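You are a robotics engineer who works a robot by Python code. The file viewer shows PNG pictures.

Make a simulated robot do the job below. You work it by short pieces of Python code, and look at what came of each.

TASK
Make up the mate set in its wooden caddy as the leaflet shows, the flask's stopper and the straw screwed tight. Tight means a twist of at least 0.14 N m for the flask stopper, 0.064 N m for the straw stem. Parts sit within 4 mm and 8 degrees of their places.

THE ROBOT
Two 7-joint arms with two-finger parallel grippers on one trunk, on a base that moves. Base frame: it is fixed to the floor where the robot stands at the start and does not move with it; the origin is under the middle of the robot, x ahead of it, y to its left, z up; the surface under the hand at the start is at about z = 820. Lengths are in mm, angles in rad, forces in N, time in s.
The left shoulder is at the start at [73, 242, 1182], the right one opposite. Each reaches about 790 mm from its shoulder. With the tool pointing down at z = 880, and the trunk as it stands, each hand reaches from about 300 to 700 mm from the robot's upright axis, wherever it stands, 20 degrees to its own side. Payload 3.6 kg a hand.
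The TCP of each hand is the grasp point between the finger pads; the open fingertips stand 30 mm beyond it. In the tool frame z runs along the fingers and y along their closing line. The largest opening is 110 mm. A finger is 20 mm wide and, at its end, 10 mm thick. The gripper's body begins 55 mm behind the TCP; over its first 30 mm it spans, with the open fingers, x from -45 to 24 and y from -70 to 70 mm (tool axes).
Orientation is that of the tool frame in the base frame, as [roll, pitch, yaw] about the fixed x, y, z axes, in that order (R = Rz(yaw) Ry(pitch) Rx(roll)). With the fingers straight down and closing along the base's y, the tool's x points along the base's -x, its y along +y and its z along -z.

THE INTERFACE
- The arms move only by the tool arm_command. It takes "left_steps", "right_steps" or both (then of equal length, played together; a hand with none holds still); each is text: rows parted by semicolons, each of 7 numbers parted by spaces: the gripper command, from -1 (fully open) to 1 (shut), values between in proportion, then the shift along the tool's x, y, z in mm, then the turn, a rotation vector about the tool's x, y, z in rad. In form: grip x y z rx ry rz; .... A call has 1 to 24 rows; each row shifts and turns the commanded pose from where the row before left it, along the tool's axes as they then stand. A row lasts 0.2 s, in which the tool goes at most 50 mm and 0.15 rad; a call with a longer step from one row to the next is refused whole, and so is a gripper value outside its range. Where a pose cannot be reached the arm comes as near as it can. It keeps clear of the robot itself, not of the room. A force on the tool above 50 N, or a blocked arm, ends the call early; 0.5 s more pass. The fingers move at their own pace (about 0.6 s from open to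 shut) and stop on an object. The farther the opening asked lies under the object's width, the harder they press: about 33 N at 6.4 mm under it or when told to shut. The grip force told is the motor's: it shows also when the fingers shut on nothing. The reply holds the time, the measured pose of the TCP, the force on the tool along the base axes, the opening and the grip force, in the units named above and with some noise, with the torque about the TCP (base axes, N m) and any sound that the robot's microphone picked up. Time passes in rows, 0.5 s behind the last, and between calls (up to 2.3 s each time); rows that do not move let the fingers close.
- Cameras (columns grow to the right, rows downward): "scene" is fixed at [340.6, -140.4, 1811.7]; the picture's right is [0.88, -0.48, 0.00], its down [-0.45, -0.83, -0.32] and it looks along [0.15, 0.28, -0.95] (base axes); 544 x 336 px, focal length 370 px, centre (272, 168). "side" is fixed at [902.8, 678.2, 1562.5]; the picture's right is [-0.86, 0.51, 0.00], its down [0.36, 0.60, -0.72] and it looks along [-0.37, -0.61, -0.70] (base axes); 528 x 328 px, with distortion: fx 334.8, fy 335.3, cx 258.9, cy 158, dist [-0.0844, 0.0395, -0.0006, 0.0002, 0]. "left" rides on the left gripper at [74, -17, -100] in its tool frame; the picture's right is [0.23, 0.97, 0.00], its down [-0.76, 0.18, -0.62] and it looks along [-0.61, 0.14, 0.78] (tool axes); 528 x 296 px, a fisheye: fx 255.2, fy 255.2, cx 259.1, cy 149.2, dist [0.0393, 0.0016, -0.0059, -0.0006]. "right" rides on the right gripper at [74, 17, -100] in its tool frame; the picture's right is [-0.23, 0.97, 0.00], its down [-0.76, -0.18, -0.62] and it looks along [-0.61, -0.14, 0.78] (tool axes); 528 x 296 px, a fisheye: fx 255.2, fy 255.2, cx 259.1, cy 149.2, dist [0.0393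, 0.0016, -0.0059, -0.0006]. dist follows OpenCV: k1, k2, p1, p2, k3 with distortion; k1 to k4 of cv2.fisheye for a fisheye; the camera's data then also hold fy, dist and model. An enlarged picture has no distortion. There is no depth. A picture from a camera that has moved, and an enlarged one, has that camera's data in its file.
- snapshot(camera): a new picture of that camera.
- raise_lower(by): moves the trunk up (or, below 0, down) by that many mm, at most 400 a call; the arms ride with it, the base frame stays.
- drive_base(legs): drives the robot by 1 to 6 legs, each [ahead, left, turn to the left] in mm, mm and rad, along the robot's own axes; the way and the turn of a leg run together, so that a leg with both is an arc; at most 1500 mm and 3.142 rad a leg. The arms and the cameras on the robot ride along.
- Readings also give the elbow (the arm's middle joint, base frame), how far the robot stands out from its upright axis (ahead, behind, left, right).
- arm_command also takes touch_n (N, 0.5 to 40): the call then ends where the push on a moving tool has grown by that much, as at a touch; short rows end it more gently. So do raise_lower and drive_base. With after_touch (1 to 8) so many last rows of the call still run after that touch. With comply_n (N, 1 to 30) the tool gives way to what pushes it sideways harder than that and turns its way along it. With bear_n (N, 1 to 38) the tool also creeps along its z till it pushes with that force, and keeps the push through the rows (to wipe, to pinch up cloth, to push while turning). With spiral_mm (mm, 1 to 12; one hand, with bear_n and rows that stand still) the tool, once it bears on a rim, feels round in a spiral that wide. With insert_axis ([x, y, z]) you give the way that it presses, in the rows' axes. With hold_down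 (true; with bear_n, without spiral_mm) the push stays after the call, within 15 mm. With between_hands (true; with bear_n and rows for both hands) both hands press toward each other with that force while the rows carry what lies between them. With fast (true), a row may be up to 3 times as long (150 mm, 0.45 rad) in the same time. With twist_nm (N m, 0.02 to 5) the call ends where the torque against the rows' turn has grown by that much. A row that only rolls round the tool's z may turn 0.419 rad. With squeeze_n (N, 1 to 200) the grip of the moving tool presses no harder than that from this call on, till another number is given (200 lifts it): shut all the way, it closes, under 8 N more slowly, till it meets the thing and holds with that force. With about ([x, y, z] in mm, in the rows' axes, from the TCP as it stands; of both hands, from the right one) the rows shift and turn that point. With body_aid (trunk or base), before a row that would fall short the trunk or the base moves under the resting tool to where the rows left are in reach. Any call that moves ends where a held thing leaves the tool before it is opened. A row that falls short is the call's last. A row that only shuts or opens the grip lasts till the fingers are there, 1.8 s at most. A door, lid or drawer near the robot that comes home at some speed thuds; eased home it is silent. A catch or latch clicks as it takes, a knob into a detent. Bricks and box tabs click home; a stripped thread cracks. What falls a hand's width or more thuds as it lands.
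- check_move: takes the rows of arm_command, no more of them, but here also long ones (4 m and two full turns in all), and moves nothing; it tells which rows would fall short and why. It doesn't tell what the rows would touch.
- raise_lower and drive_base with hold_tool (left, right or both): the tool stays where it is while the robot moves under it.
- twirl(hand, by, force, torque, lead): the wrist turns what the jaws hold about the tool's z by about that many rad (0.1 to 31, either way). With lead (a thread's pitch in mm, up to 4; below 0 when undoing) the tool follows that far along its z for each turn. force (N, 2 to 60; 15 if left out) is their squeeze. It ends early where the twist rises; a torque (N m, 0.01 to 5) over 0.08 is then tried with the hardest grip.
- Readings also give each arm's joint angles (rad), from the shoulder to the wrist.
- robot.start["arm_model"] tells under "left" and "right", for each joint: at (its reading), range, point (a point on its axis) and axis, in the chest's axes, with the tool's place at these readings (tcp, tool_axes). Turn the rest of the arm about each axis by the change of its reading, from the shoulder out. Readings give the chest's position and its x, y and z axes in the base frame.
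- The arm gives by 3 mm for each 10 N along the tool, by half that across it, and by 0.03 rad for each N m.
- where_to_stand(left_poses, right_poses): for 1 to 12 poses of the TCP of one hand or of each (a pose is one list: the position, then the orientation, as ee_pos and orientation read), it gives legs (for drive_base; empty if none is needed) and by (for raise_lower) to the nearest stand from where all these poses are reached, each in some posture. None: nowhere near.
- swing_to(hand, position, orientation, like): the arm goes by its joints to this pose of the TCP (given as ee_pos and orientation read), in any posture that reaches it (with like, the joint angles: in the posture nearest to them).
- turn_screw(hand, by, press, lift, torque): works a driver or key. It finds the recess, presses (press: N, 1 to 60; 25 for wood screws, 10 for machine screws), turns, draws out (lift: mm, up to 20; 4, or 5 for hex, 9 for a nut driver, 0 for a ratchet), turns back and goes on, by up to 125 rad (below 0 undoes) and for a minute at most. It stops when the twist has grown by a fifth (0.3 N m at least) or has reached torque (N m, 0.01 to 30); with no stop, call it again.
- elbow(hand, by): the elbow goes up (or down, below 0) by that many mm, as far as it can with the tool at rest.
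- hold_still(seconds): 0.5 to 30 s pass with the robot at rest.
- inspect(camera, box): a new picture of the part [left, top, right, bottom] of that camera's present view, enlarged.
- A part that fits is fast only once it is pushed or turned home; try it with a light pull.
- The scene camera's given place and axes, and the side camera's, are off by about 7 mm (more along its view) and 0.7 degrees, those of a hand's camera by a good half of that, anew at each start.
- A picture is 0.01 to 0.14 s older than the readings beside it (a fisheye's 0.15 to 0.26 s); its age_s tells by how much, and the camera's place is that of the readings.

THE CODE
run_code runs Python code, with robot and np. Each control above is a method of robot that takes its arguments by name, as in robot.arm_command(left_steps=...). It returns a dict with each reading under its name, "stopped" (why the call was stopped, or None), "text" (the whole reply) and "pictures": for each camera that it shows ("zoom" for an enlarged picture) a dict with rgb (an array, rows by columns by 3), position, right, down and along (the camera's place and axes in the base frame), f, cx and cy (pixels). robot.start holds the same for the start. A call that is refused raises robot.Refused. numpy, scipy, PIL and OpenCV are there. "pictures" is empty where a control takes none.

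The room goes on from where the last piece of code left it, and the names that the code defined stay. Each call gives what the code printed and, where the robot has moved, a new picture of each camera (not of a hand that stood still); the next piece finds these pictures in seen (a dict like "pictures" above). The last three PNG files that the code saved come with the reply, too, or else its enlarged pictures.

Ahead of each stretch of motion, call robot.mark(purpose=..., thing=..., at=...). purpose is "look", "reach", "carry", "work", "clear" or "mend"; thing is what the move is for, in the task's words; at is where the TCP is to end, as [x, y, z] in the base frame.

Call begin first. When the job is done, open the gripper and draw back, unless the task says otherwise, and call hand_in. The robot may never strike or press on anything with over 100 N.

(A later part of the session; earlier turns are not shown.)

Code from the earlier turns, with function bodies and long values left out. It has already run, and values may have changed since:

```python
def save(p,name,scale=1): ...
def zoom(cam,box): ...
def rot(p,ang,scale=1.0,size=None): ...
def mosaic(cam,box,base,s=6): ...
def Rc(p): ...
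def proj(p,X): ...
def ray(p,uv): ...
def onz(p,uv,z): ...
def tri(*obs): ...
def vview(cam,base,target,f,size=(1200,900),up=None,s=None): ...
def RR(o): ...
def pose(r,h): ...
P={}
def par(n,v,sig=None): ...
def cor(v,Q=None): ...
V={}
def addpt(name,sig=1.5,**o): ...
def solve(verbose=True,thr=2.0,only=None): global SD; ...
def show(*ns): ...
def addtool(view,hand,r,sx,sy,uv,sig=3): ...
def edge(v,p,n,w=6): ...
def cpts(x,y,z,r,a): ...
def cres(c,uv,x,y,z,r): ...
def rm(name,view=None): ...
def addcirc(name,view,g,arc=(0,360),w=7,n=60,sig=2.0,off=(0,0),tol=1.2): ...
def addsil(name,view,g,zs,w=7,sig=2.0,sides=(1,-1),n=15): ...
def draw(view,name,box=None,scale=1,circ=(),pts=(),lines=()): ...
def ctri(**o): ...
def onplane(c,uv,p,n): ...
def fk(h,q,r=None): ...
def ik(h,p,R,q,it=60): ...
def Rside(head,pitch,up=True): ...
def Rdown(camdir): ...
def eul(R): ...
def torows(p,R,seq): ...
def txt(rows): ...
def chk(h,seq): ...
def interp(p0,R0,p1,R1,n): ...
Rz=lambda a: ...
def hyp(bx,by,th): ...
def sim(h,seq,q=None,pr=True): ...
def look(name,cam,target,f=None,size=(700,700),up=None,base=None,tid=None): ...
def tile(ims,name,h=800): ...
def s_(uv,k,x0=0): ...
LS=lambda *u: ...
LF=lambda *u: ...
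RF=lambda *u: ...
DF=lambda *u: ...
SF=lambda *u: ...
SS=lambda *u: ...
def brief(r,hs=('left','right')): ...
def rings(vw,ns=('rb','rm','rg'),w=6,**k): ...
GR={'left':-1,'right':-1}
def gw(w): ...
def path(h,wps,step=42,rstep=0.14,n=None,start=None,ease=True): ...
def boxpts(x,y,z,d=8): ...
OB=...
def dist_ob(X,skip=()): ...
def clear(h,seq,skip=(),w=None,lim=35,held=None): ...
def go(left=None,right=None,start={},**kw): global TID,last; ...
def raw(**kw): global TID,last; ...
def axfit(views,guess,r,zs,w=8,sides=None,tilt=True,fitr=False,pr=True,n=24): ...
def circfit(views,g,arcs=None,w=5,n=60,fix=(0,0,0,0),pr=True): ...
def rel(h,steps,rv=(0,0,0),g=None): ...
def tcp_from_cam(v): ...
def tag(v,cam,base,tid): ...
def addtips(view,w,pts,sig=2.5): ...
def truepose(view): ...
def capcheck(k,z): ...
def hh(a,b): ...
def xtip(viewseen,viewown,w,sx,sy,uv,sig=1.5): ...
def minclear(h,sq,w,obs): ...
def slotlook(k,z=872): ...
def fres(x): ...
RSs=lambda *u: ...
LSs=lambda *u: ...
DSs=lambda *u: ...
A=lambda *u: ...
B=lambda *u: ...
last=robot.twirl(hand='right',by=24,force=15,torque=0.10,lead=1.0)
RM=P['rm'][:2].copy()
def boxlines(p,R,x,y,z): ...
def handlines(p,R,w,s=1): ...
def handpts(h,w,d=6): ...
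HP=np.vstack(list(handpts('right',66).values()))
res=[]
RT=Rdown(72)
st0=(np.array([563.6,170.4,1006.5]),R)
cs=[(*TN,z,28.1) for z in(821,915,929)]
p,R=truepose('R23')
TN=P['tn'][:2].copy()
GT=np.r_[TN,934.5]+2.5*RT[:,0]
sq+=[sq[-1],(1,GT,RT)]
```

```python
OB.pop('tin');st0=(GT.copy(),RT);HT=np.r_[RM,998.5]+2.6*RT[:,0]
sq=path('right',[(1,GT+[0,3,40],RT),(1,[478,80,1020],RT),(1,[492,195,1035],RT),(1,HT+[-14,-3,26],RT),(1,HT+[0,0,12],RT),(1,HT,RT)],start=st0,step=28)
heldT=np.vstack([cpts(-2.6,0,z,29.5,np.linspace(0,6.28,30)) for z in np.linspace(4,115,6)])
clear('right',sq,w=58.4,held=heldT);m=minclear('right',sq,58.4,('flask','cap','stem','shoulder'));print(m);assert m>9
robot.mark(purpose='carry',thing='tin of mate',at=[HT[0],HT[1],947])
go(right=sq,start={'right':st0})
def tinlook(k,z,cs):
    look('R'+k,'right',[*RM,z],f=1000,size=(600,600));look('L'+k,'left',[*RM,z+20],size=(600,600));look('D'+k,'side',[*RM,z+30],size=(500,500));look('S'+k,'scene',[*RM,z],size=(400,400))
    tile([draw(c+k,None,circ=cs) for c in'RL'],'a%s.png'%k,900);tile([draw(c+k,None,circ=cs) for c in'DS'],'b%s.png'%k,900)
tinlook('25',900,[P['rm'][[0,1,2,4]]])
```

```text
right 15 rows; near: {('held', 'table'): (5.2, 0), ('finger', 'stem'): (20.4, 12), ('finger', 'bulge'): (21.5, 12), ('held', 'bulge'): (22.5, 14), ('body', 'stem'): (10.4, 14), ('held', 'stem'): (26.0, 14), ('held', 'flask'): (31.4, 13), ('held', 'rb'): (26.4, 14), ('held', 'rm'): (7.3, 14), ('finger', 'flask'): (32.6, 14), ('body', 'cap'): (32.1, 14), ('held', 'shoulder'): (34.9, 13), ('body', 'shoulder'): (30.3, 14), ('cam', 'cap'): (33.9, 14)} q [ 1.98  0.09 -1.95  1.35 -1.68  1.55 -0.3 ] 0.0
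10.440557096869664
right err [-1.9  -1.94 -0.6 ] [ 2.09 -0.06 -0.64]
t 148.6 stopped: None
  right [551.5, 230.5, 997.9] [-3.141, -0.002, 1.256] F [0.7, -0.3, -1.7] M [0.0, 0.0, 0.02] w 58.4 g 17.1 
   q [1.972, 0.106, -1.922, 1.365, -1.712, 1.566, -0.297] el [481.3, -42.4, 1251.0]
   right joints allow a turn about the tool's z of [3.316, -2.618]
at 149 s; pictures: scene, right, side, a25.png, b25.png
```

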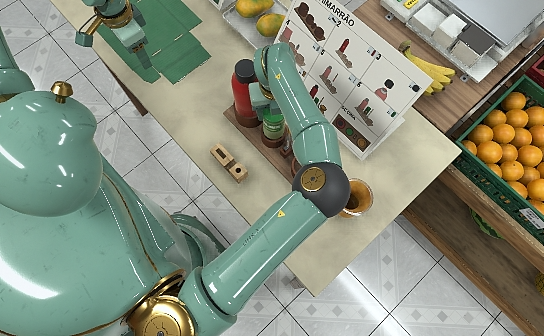

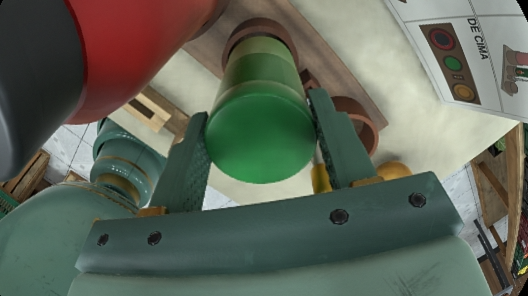

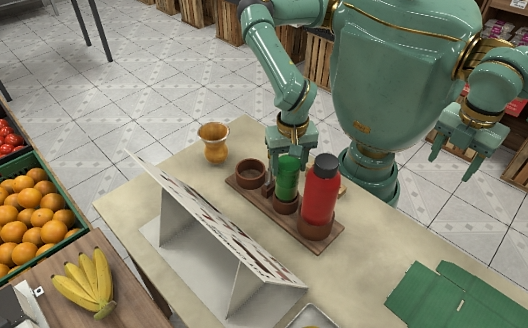

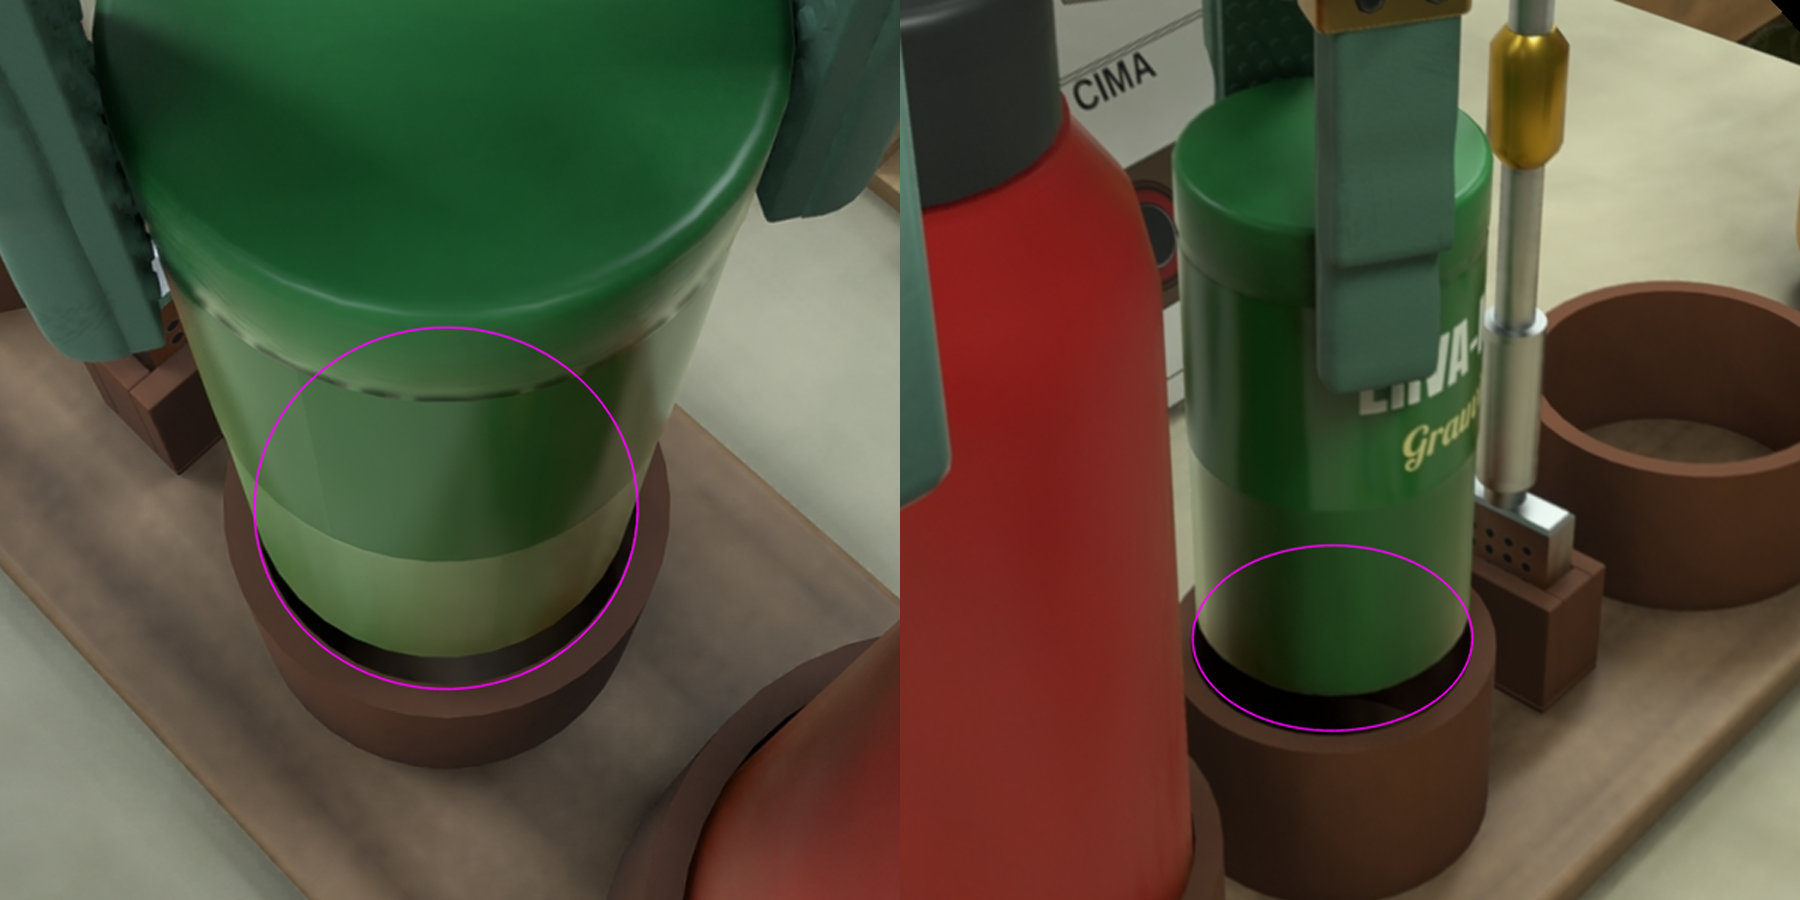

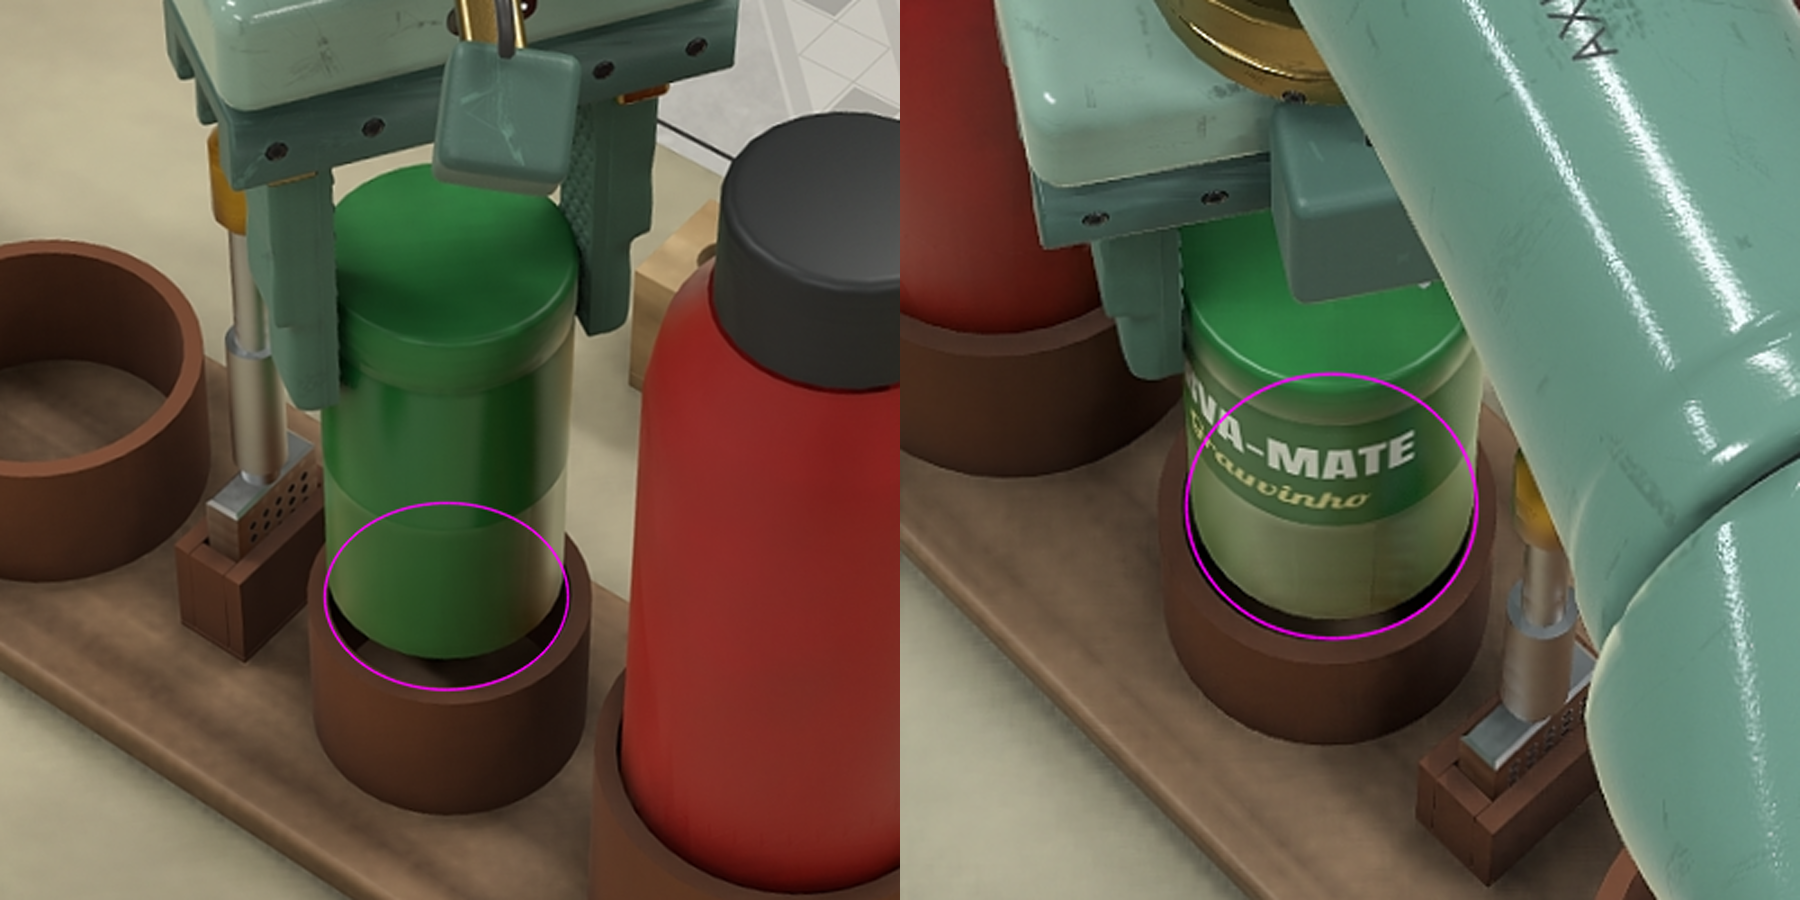

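```python
vs=['R25','L25','D25','S25'];arcs={k:(-65,65) for k in vs}
for k in('R25','L25'):
    c=circfit([k],P['rm'][:4],arcs={k:(-65,85)},w=6,fix=(0,0,3,3));P[V[k]['tid']][:3]+=V[k]['B']@(P['rm'][:3]-c[:3])
rr_=circfit(vs,P['rm'][[0,1,2,4]],arcs=arcs,w=4)
tb=circfit(vs,[*RM,885,28.8],arcs=arcs,w=6)
a=axfit(['L25','D25','S25'],[*tb[:2],885],28.8,(890,975),w=4,n=40)
o=tb[:2]-rr_[:2];print('offset',o);assert np.linalg.norm(o)<1.5 and np.abs(a[2:4]).max()<.02
if np.linalg.norm(o)<.35: o*=0
sq=rel('right',[(-o[0],-o[1],-z) for z in(2,5,8,12,17,22,27,32,37,42,46,49,51,53,55)])
go(right=sq,touch_n=4)
tinlook('26',900,[P['rm'][[0,1,2,4]],(*RM,943,29.2)])
```

```text
circle [552.03 229.14 876.44  35.18] {'R25': 51}
circle [551.45 230.89 876.45  35.23] {'L25': 51}
circle [551.87 229.93 877.89  30.75] {'R25': 38, 'L25': 48, 'D25': 54, 'S25': 52}
circle [552.55 228.96 886.32  29.22] {'R25': 54, 'L25': 43, 'D25': 60, 'S25': 59}
axis [552.54 229.41] tilt mrad [-1.92  1.93] r 29.01 {('L25', 1): (33, -0.02), ('L25', -1): (37, -0.0), ('D25', 1): (37, -0.03), ('D25', -1): (29, -0.0), ('S25', 1): (25, -0.0), ('S25', -1): (26, 0.04)}
offset [ 0.68 -0.97]
right err [1.18 0.83 2.9 ] [0. 0. 0.]
t 152.2 stopped: stopped in row 15 (right hand): the force on the tool changed by as much as was asked; the commanded pose now lies on the row's line, as far along as the tool got
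  right [552.0, 232.3, 945.8] [-3.141, -0.002, 1.256] F [-0.4, -0.2, -1.0] M [-0.01, 0.0, -0.01] w 58.4 g 17.6 
   q [1.874, 0.089, -1.955, 1.347, -1.758, 1.482, -0.248] el [484.6, -36.2, 1220.1]
   right joints allow a turn about the tool's z of [3.316, -2.618]
   stopped in row 15 (right hand) the force on the tool changed by as much as was asked; the commanded pose now lies on the row's line, as far along as the tool got
at 152 s; pictures: scene, right, side, a26.png, b26.png
```

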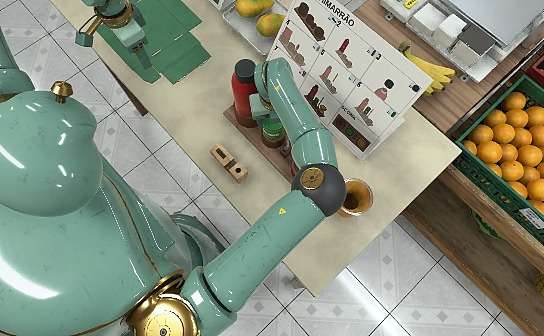

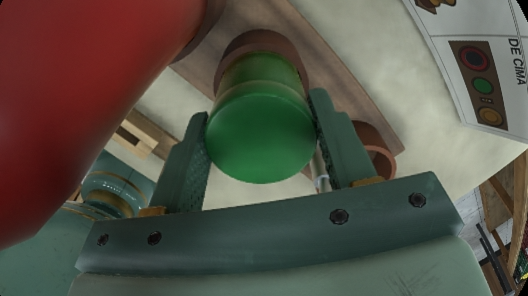

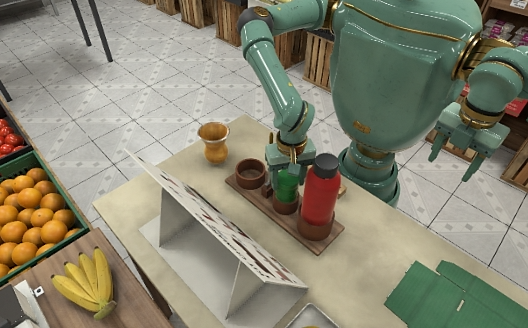

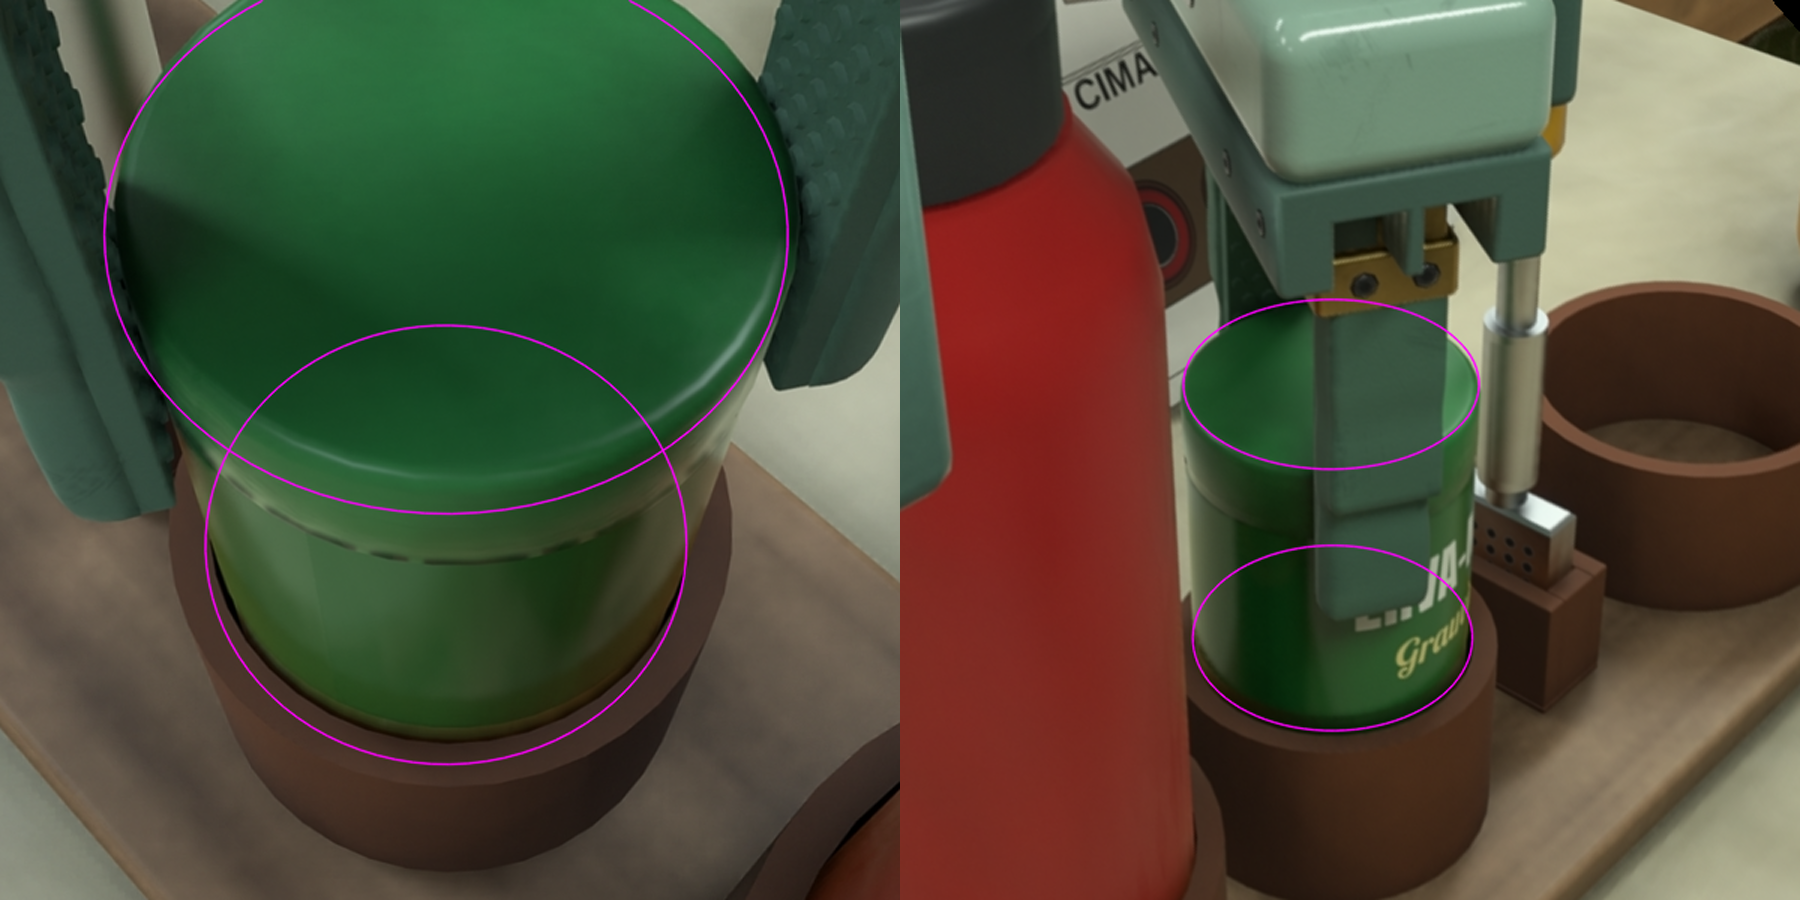

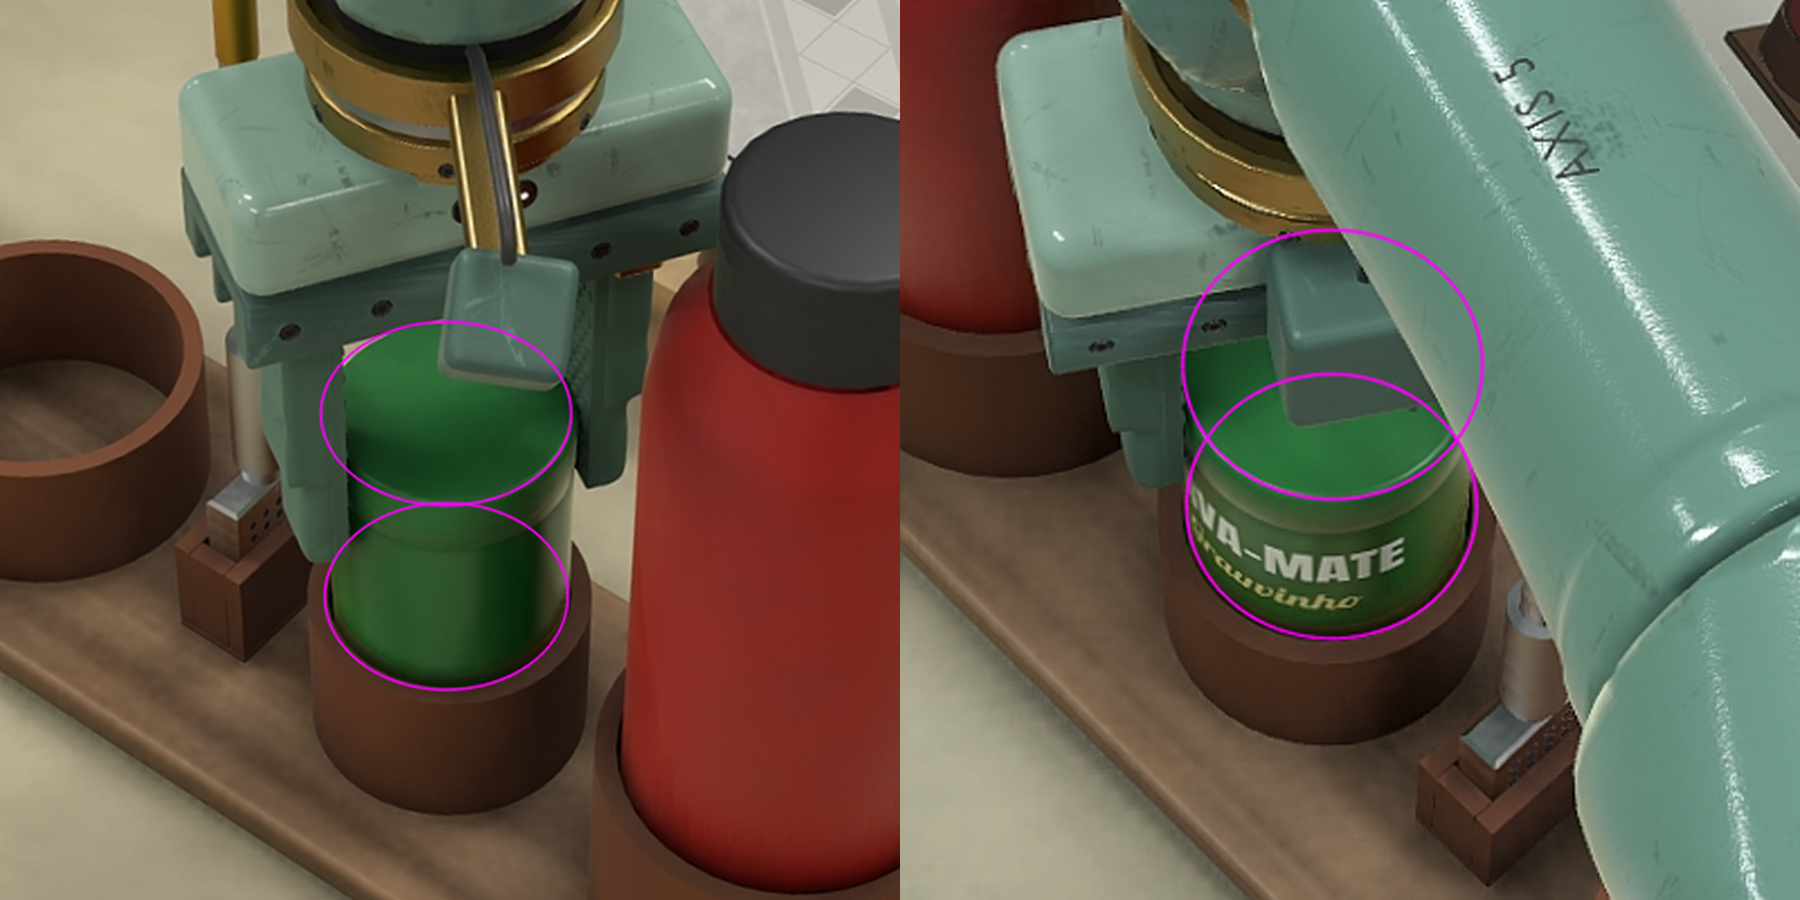

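```python
OB['tin']=(*RM,943,29.5);GC=np.array([629.9,-42.2]);st0=(np.array([552.3,232.2,946.0]),RT)
GR['right']=gw(68)
sq=[(gw(68),*st0)]+path('right',[(gw(68),st0[0]+[0,0,110],RT)],start=st0,step=28)
sq+=path('right',[(gw(72),[560,200,1098],RT),(-1,[600,60,1075],RT),(-1,[*GC,985],RT)],start=sq[-1][1:],step=38)
clear('right',sq)
robot.mark(purpose='reach',thing='gourd',at=[*GC,940])
go(right=sq,start={'right':st0})
look('R27','right',[*GC,915],f=700,size=(800,800));look('D27','side',[*GC,900],size=(400,400))
tile([draw(k,None,circ=[(*GC,929,47)]) for k in('R27','D27')],'a27.png',900)
```

```text
right 17 rows; near: {('finger', 'flask'): (32.6, 0), ('finger', 'bulge'): (34.4, 0), ('finger', 'tin'): (3.3, 0), ('body', 'flask'): (20.2, 1), ('body', 'cap'): (32.7, 3), ('body', 'stem'): (9.7, 0), ('body', 'bulge'): (8.5, 0), ('body', 'shoulder'): (23.7, 2), ('cam', 'flask'): (21.5, 0), ('cam', 'cap'): (27.9, 0), ('cam', 'shoulder'): (19.1, 0), ('wrist', 'stem'): (25.0, 0), ('wrist', 'shoulder'): (33.6, 0), ('finger', 'stem'): (25.3, 7), ('finger', 'gourd'): (24.0, 16)} q [ 2.07  0.81 -2.11  1.65 -1.79  1.53 -0.71] 0.0
right err [-1.   1.5  0.2] [4.91 2.18 1.37]
t 156.2 stopped: None
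  right [628.9, -40.7, 985.2] [-3.138, -0.004, 1.258] F [-0.2, -1.3, -0.2] M [-0.03, 0.01, -0.03] w 110.1 g 0.0 
   q [2.059, 0.815, -2.087, 1.651, -1.801, 1.538, -0.714] el [453.1, -261.7, 1251.9]
   right joints allow a turn about the tool's z of [3.84, -2.269]
at 156 s; pictures: scene, right, side, a27.png
```

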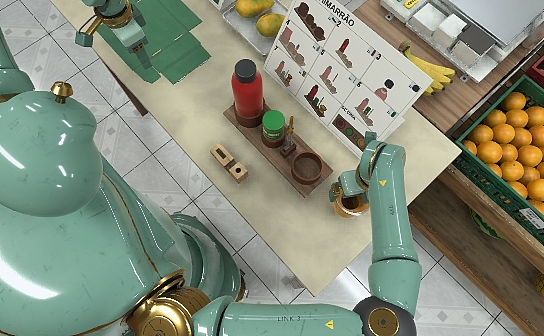

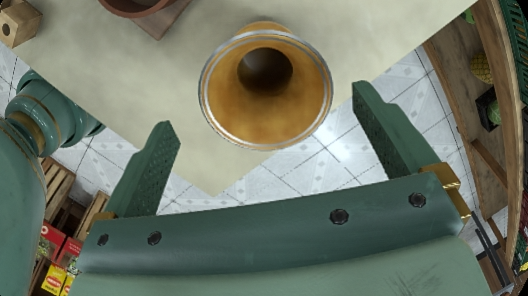

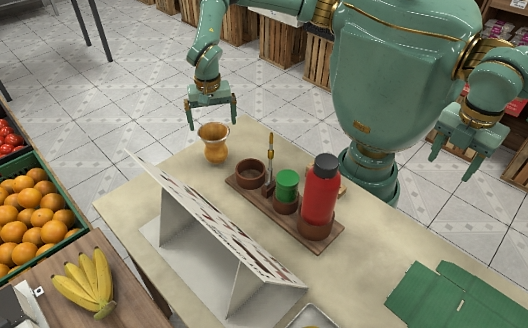

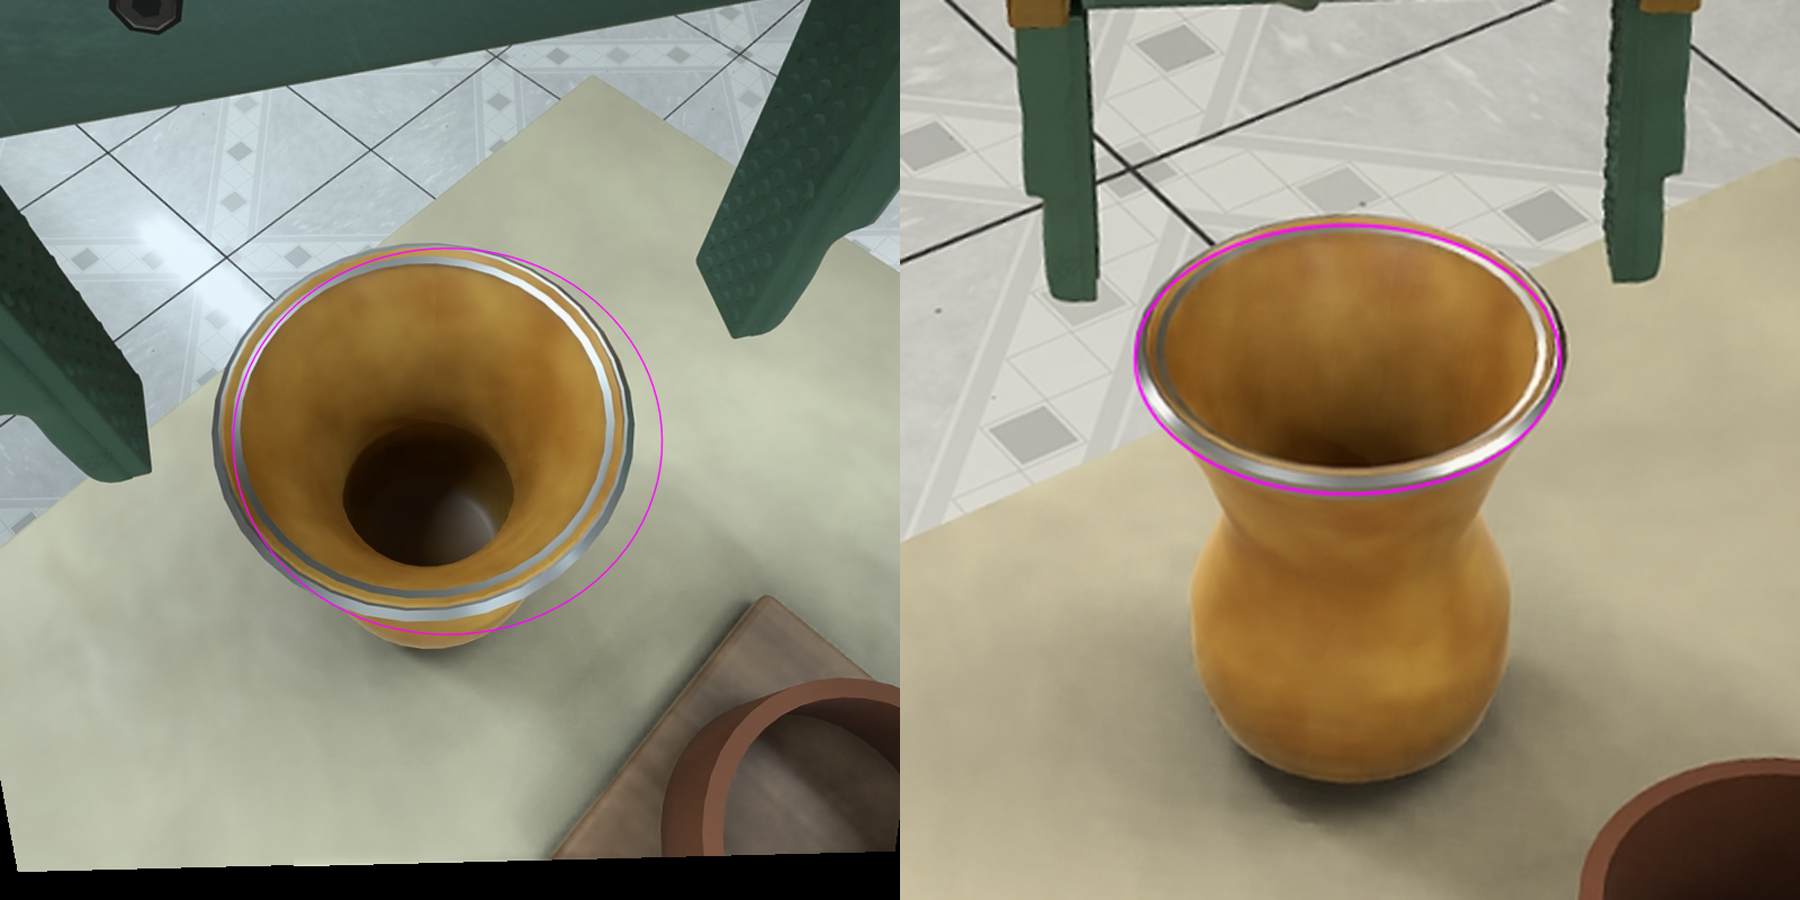

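```python
p,R=tcp_from_cam(V['R27']);print(p,eul(R),last['right_ee_pos'],seen['right']['position'],V['R27']['position'],fk('right',last['right_joint angles'])[0])
c=cor(V['R27']);g0=onz(c,s_((423,418),9/8),930);print(g0)
c1=circfit(['R27'],[*g0[:2],930,46.8],w=6,fix=(0,0,3,0));print(R.T@(c1[:3]-p))
c2=circfit(['D27'],[629,-42,930,47],w=5,fix=(0,0,3,0))
c3=circfit(['MS'],[629,-42,930,47],w=5,fix=(0,0,3,0))
D=lambda *u:s_(u,9/4,900)
f1=onz(cor(V['D27']),D(1097,300),955.5);f2=onz(cor(V['D27']),D(1613,283),955.5);print(f1,f2,(f1+f2)/2-9.7*R[:,0])
look('R27b','right',[*GC,915],f=700,size=(800,800),tid='27b');print(tcp_from_cam(V['R27b'])[0])
tile([draw('R27',None,circ=[c1,P['rg'][:4]]),draw('D27',None,circ=[c2])],'b27.png',800)
```

```text
[631.08 -42.99 984.33] [-3.1394818698445435, -0.002833169697457949, 1.258027189801441] [628.9, -40.7, 985.2] [ 670.3   21.7 1084.8] [ 670.3   21.7 1084.8] [629.32 -41.26 984.86]
[634.52 -45.08 930.  ]
circle [634.   -46.91 930.    45.63] {'R27': 36}
[-2.99  4.09 54.31]
circle [628.47 -43.63 930.    47.82] {'D27': 49}
circle [629.25 -42.45 930.    47.14] {'MS': 37}
[685.25 -48.46 955.5 ] [579.05 -14.46 955.5 ] [629.17 -40.69 955.47]
[631.08 -42.99 984.33]
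at 156 s; pictures: b27.png
```

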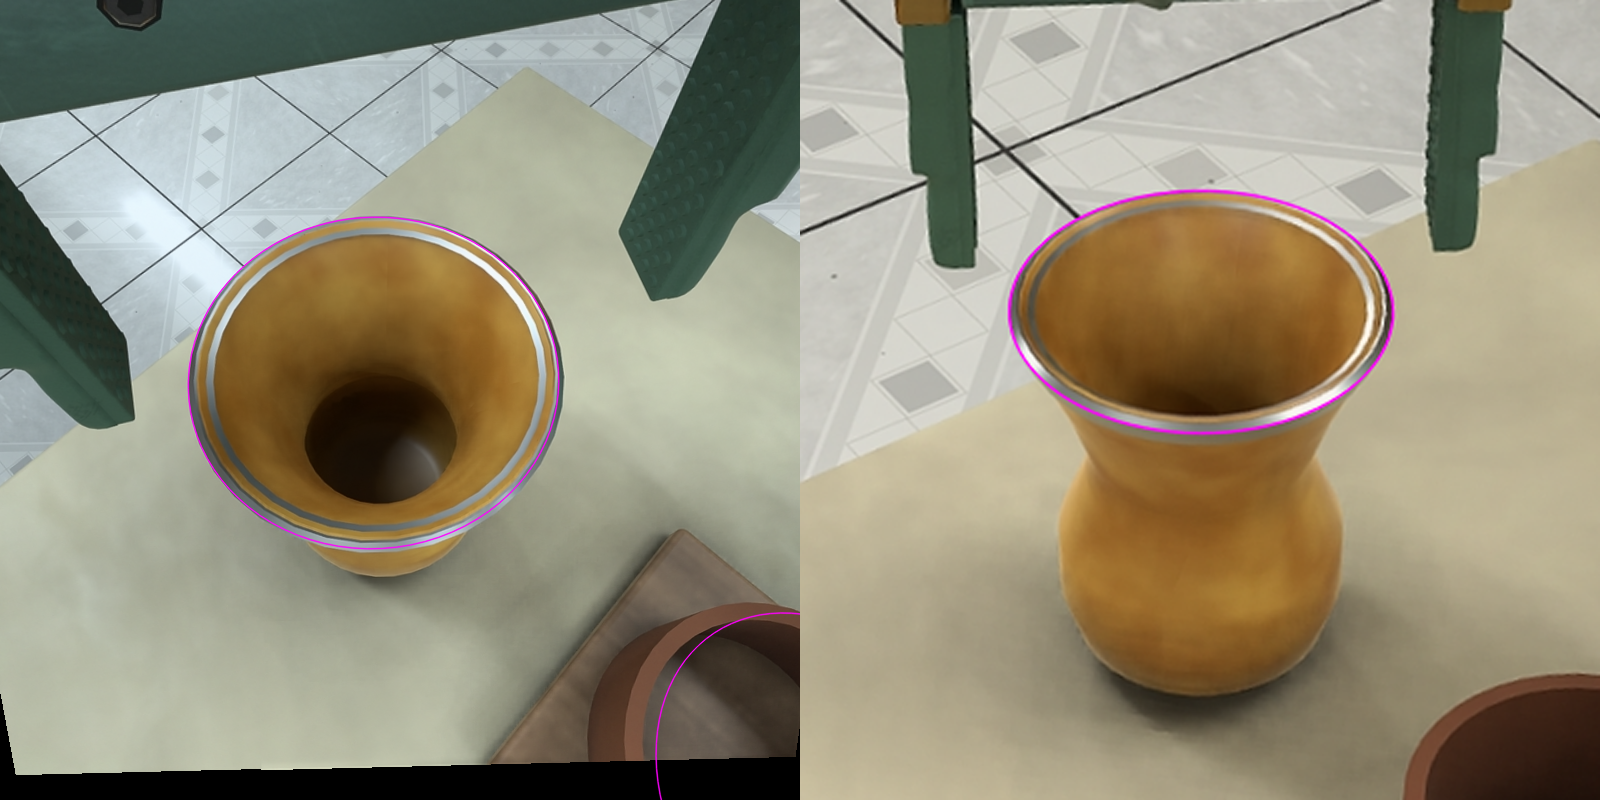

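```python
print(np.abs(V['R27b']['rgb'].astype(float)-V['R27']['rgb']).mean(),P[V['R27']['tid']],P['cam_right'])
c1b=circfit(['R27b'],[633,-45.5,930,46.5],w=8,fix=(0,0,3,0));p,R=tcp_from_cam(V['R27b']);print(R.T@(c1b[:3]-p))
look('S27c','scene',[565,170,880],size=(900,900));look('D27c','side',[565,170,900],size=(900,900));look('S27','scene',[*GC,930],size=(450,450))
for n in('rg',): print(P[n]);circfit(['S27c','D27c'],P[n][[0,1,2,4]],w=4)
tips=[p+R@[sx*9.66,sy*55.95,29.6] for sx in(1,-1) for sy in(1,-1)]
pr,Rr=pose(last,'right')
tile([draw('R27b',None,circ=[c1b,P['rg'][:4]],pts=tips+[P['tabc']]),draw('S27',None,circ=[c3],pts=[pr+Rr@[sx*9.66,sy*55.95,29.6] for sx in(1,-1) for sy in(1,-1)])],'c27.png',900)
```

```text
6.3645546875 [0. 0. 0. 0. 0. 0.] [ 0.04 -1.99 -1.06 -7.09 -2.91 -0.03]
circle [633.56 -46.37 930.    46.2 ] {'R27b': 54}
[-2.61  3.52 54.31]
[585.08  96.65 873.42  43.16  38.04]
circle [584.57  96.82 873.45  38.04] {'S27c': 60, 'D27c': 60}
at 156 s; pictures: c27.png
```

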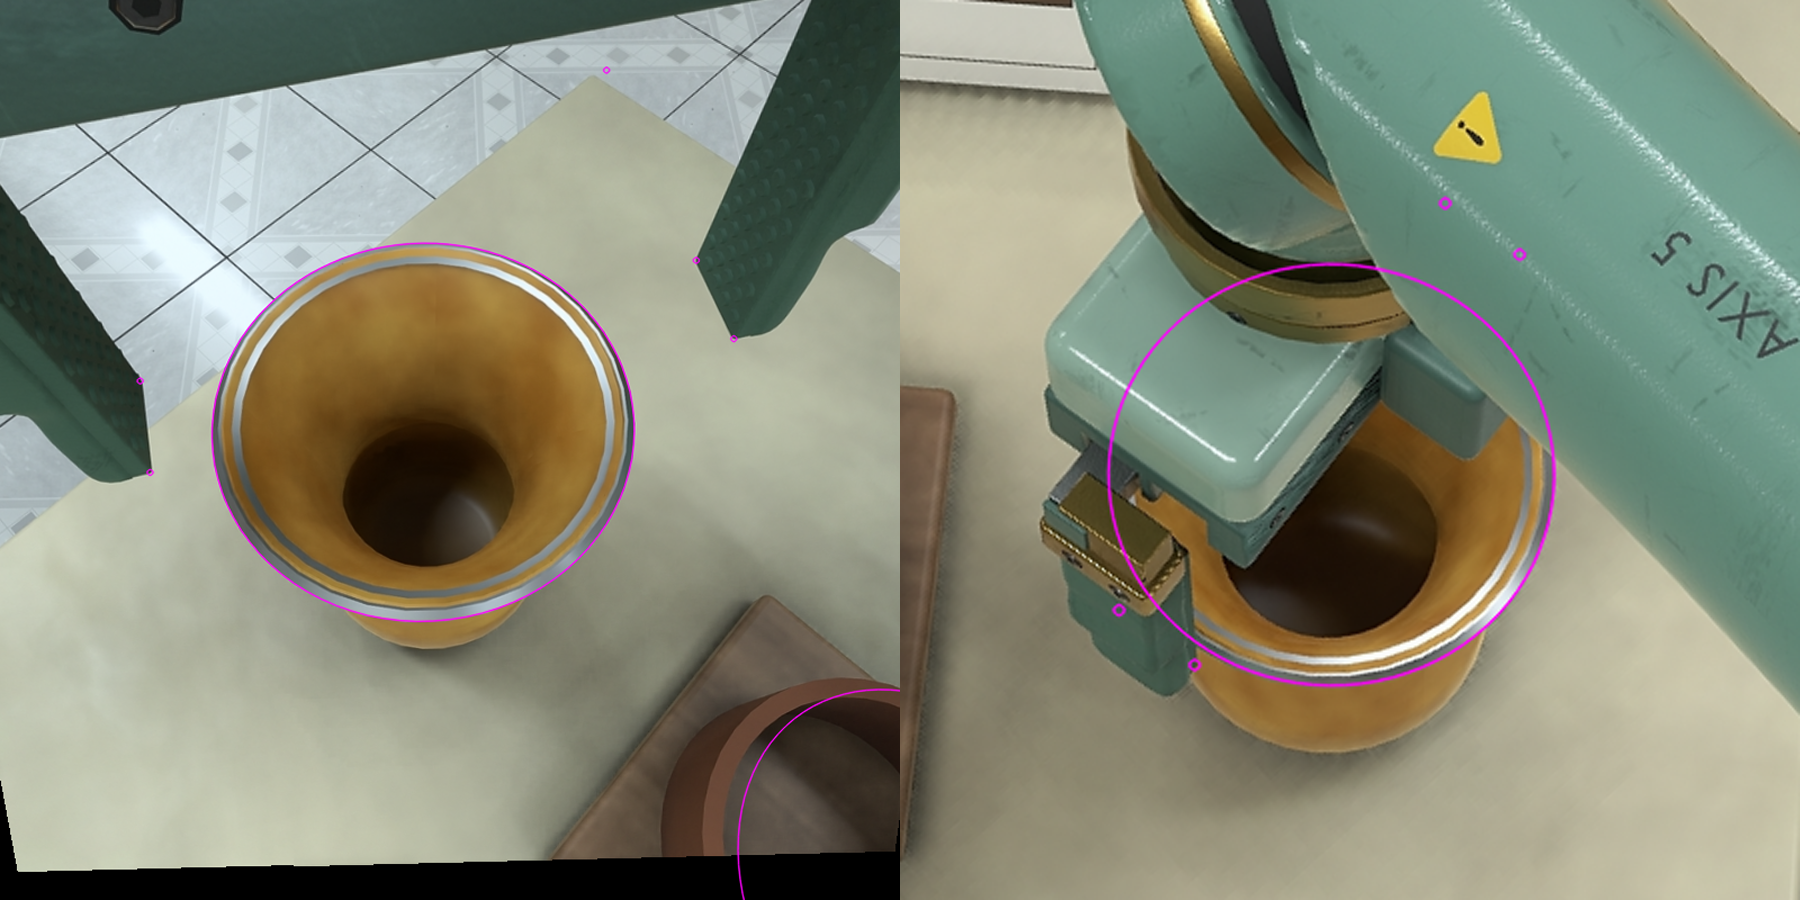

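```python
GC=np.array([629.2,-42.8]);st0=(np.array([628.8,-40.8,985.1]),RT);GG=np.r_[GC,940]
sq=path('right',[(-1,GG+[0,0,25],RT),(-1,GG,RT)],start=st0,step=14);sq+=[sq[-1]]
go(right=sq,start={'right':st0})
look('R28','right',[*GC,925],f=600,size=(800,800));look('D28','side',[*GC,910],size=(400,400))
c1=circfit(['R28'],[*GC,929,47],w=12,fix=(0,0,0,1));p,R=tcp_from_cam(V['R28']);print(p,R.T@(c1[:3]-p))
tile([draw('R28',None,circ=[c1]),draw('D28',None,circ=[c2])],'a28.png',800)
```

```text
right err [ 2.4 -1.4  0.6] [3.34 0.59 1.37]
t 157.6 stopped: None
  right [631.6, -44.2, 940.6] [-3.14, -0.003, 1.258] F [-0.2, 0.9, -0.3] M [-0.03, 0.0, 0.03] w 110.1 g 0.0 
   q [1.96, 0.81, -2.091, 1.632, -1.831, 1.445, -0.675] el [457.9, -255.3, 1225.9]
   right joints allow a turn about the tool's z of [4.189, -2.269]
circle [629.36 -42.16 932.34  47.  ] {'R28': 56}
[630.97 -45.11 940.69] [ 2.29 -2.43  8.35]
at 158 s; pictures: scene, right, side, a28.png
```

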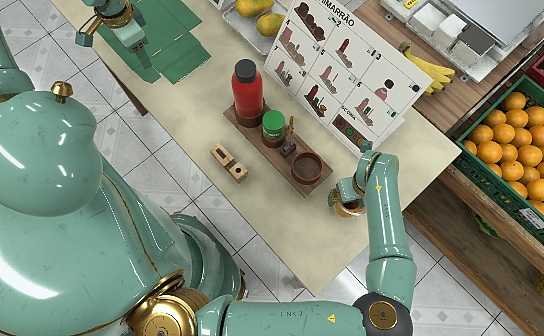

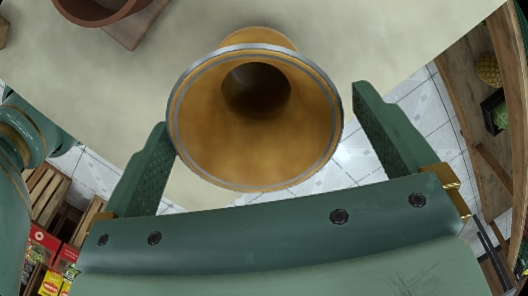

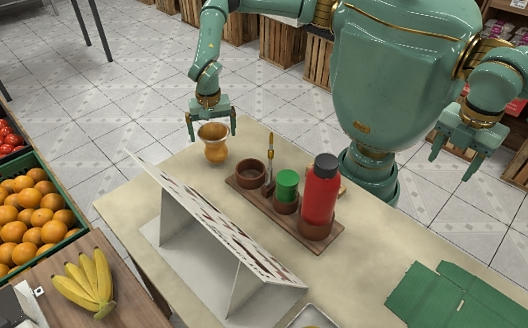

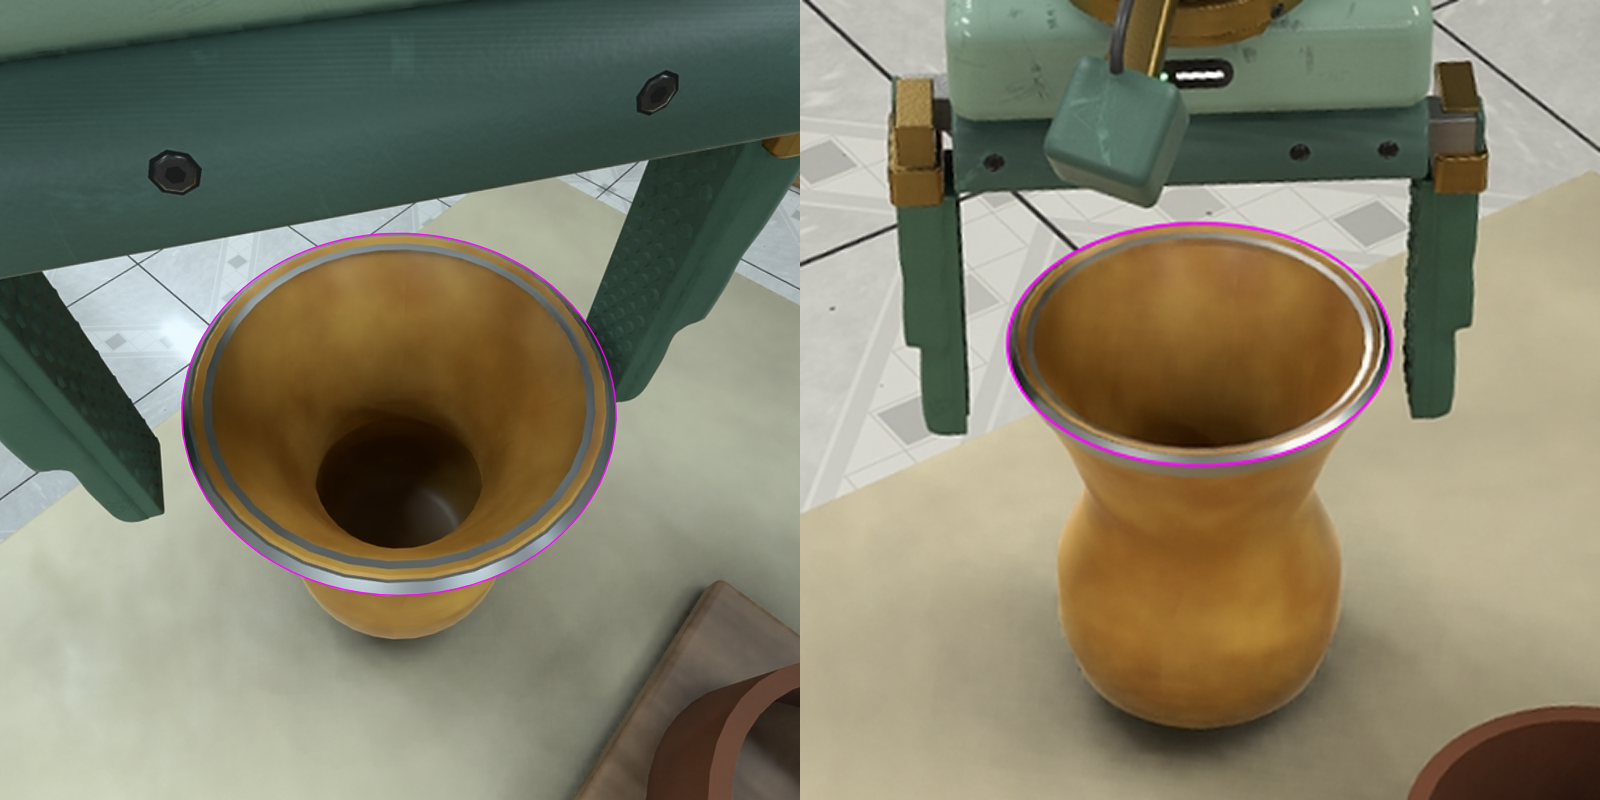

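```python
raw(right_steps=f'-1 1.0 -2.9 0 0 0 0; {gw(104)} 0 0 0 0 0 0; 1 0 0 0 0 0 0',squeeze_n=16)
assert 89<last['right_width']<98
OB.pop('gourd');RGc=np.array([584.7,96.8]);st0=(np.r_[GC,940.3],RT);HG=np.r_[RGc,940.3+(873.4+6-819.5)]
sq=path('right',[(1,st0[0]+[0,1,36],RT),(1,[620,-5,1008],RT),(1,[592,72,1018],RT),(1,HG,RT)],start=st0,step=20);sq+=[sq[-1]]
heldG=np.vstack([cpts(0,0,z,r,np.linspace(0,6.28,30)) for z,r in[(10,48),(85,38),(121,25)]])
clear('right',sq,w=94,held=heldG)
robot.mark(purpose='carry',thing='gourd',at=[*RGc,952.5])
go(right=sq,start={'right':st0})
def glook(k,z,cs):
    look('R'+k,'right',[*RGc,z],f=800,size=(600,600));look('L'+k,'left',[*RGc,z+20],size=(600,600));look('D'+k,'side',[*RGc,z+30],size=(450,450));look('S'+k,'scene',[*RGc,z],size=(400,400))
    tile([draw(c+k,None,circ=cs) for c in'RL'],'a%s.png'%k,900);tile([draw(c+k,None,circ=cs) for c in'DS'],'b%s.png'%k,900)
glook('29',900,[(*RGc,873.4,38),(*RGc,989.5,47.3),(*RGc,916,37)])
```

```text
t 158.9 stopped: None
  right [628.0, -42.8, 940.7] [-3.14, -0.003, 1.258] F [-0.1, -0.2, -0.9] M [-0.04, 0.0, -0.01] w 93.1 g 10.5 
   q [1.962, 0.81, -2.089, 1.641, -1.833, 1.447, -0.663] el [457.9, -255.3, 1225.9]
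   left_mean force [-0.01, -0.03, -0.07]
   right_mean force [-0.14, -0.04, 0.24]
   right joints allow a turn about the tool's z of [4.189, -2.269]
right 13 rows; near: {('held', 'table'): (3.6, 0), ('held', 'rg'): (6.3, 11), ('held', 'bulge'): (20.6, 12), ('held', 'stem'): (24.1, 12)} q [ 2.02  0.5  -1.97  1.65 -1.78  1.56 -0.41] 0.0
right err [-1.9  0.5  0.1] [1.42 4.37 1.36]
t 161.7 stopped: None
  right [582.8, 97.3, 1000.3] [-3.137, 0.0, 1.258] F [-0.2, -0.2, -1.3] M [-0.01, 0.04, -0.02] w 92.7 g 16.5 
   q [2.026, 0.497, -1.974, 1.649, -1.768, 1.553, -0.403] el [483.4, -165.2, 1258.5]
   right joints allow a turn about the tool's z of [3.491, -2.618]
at 162 s; pictures: scene, right, side, a29.png, b29.png
```

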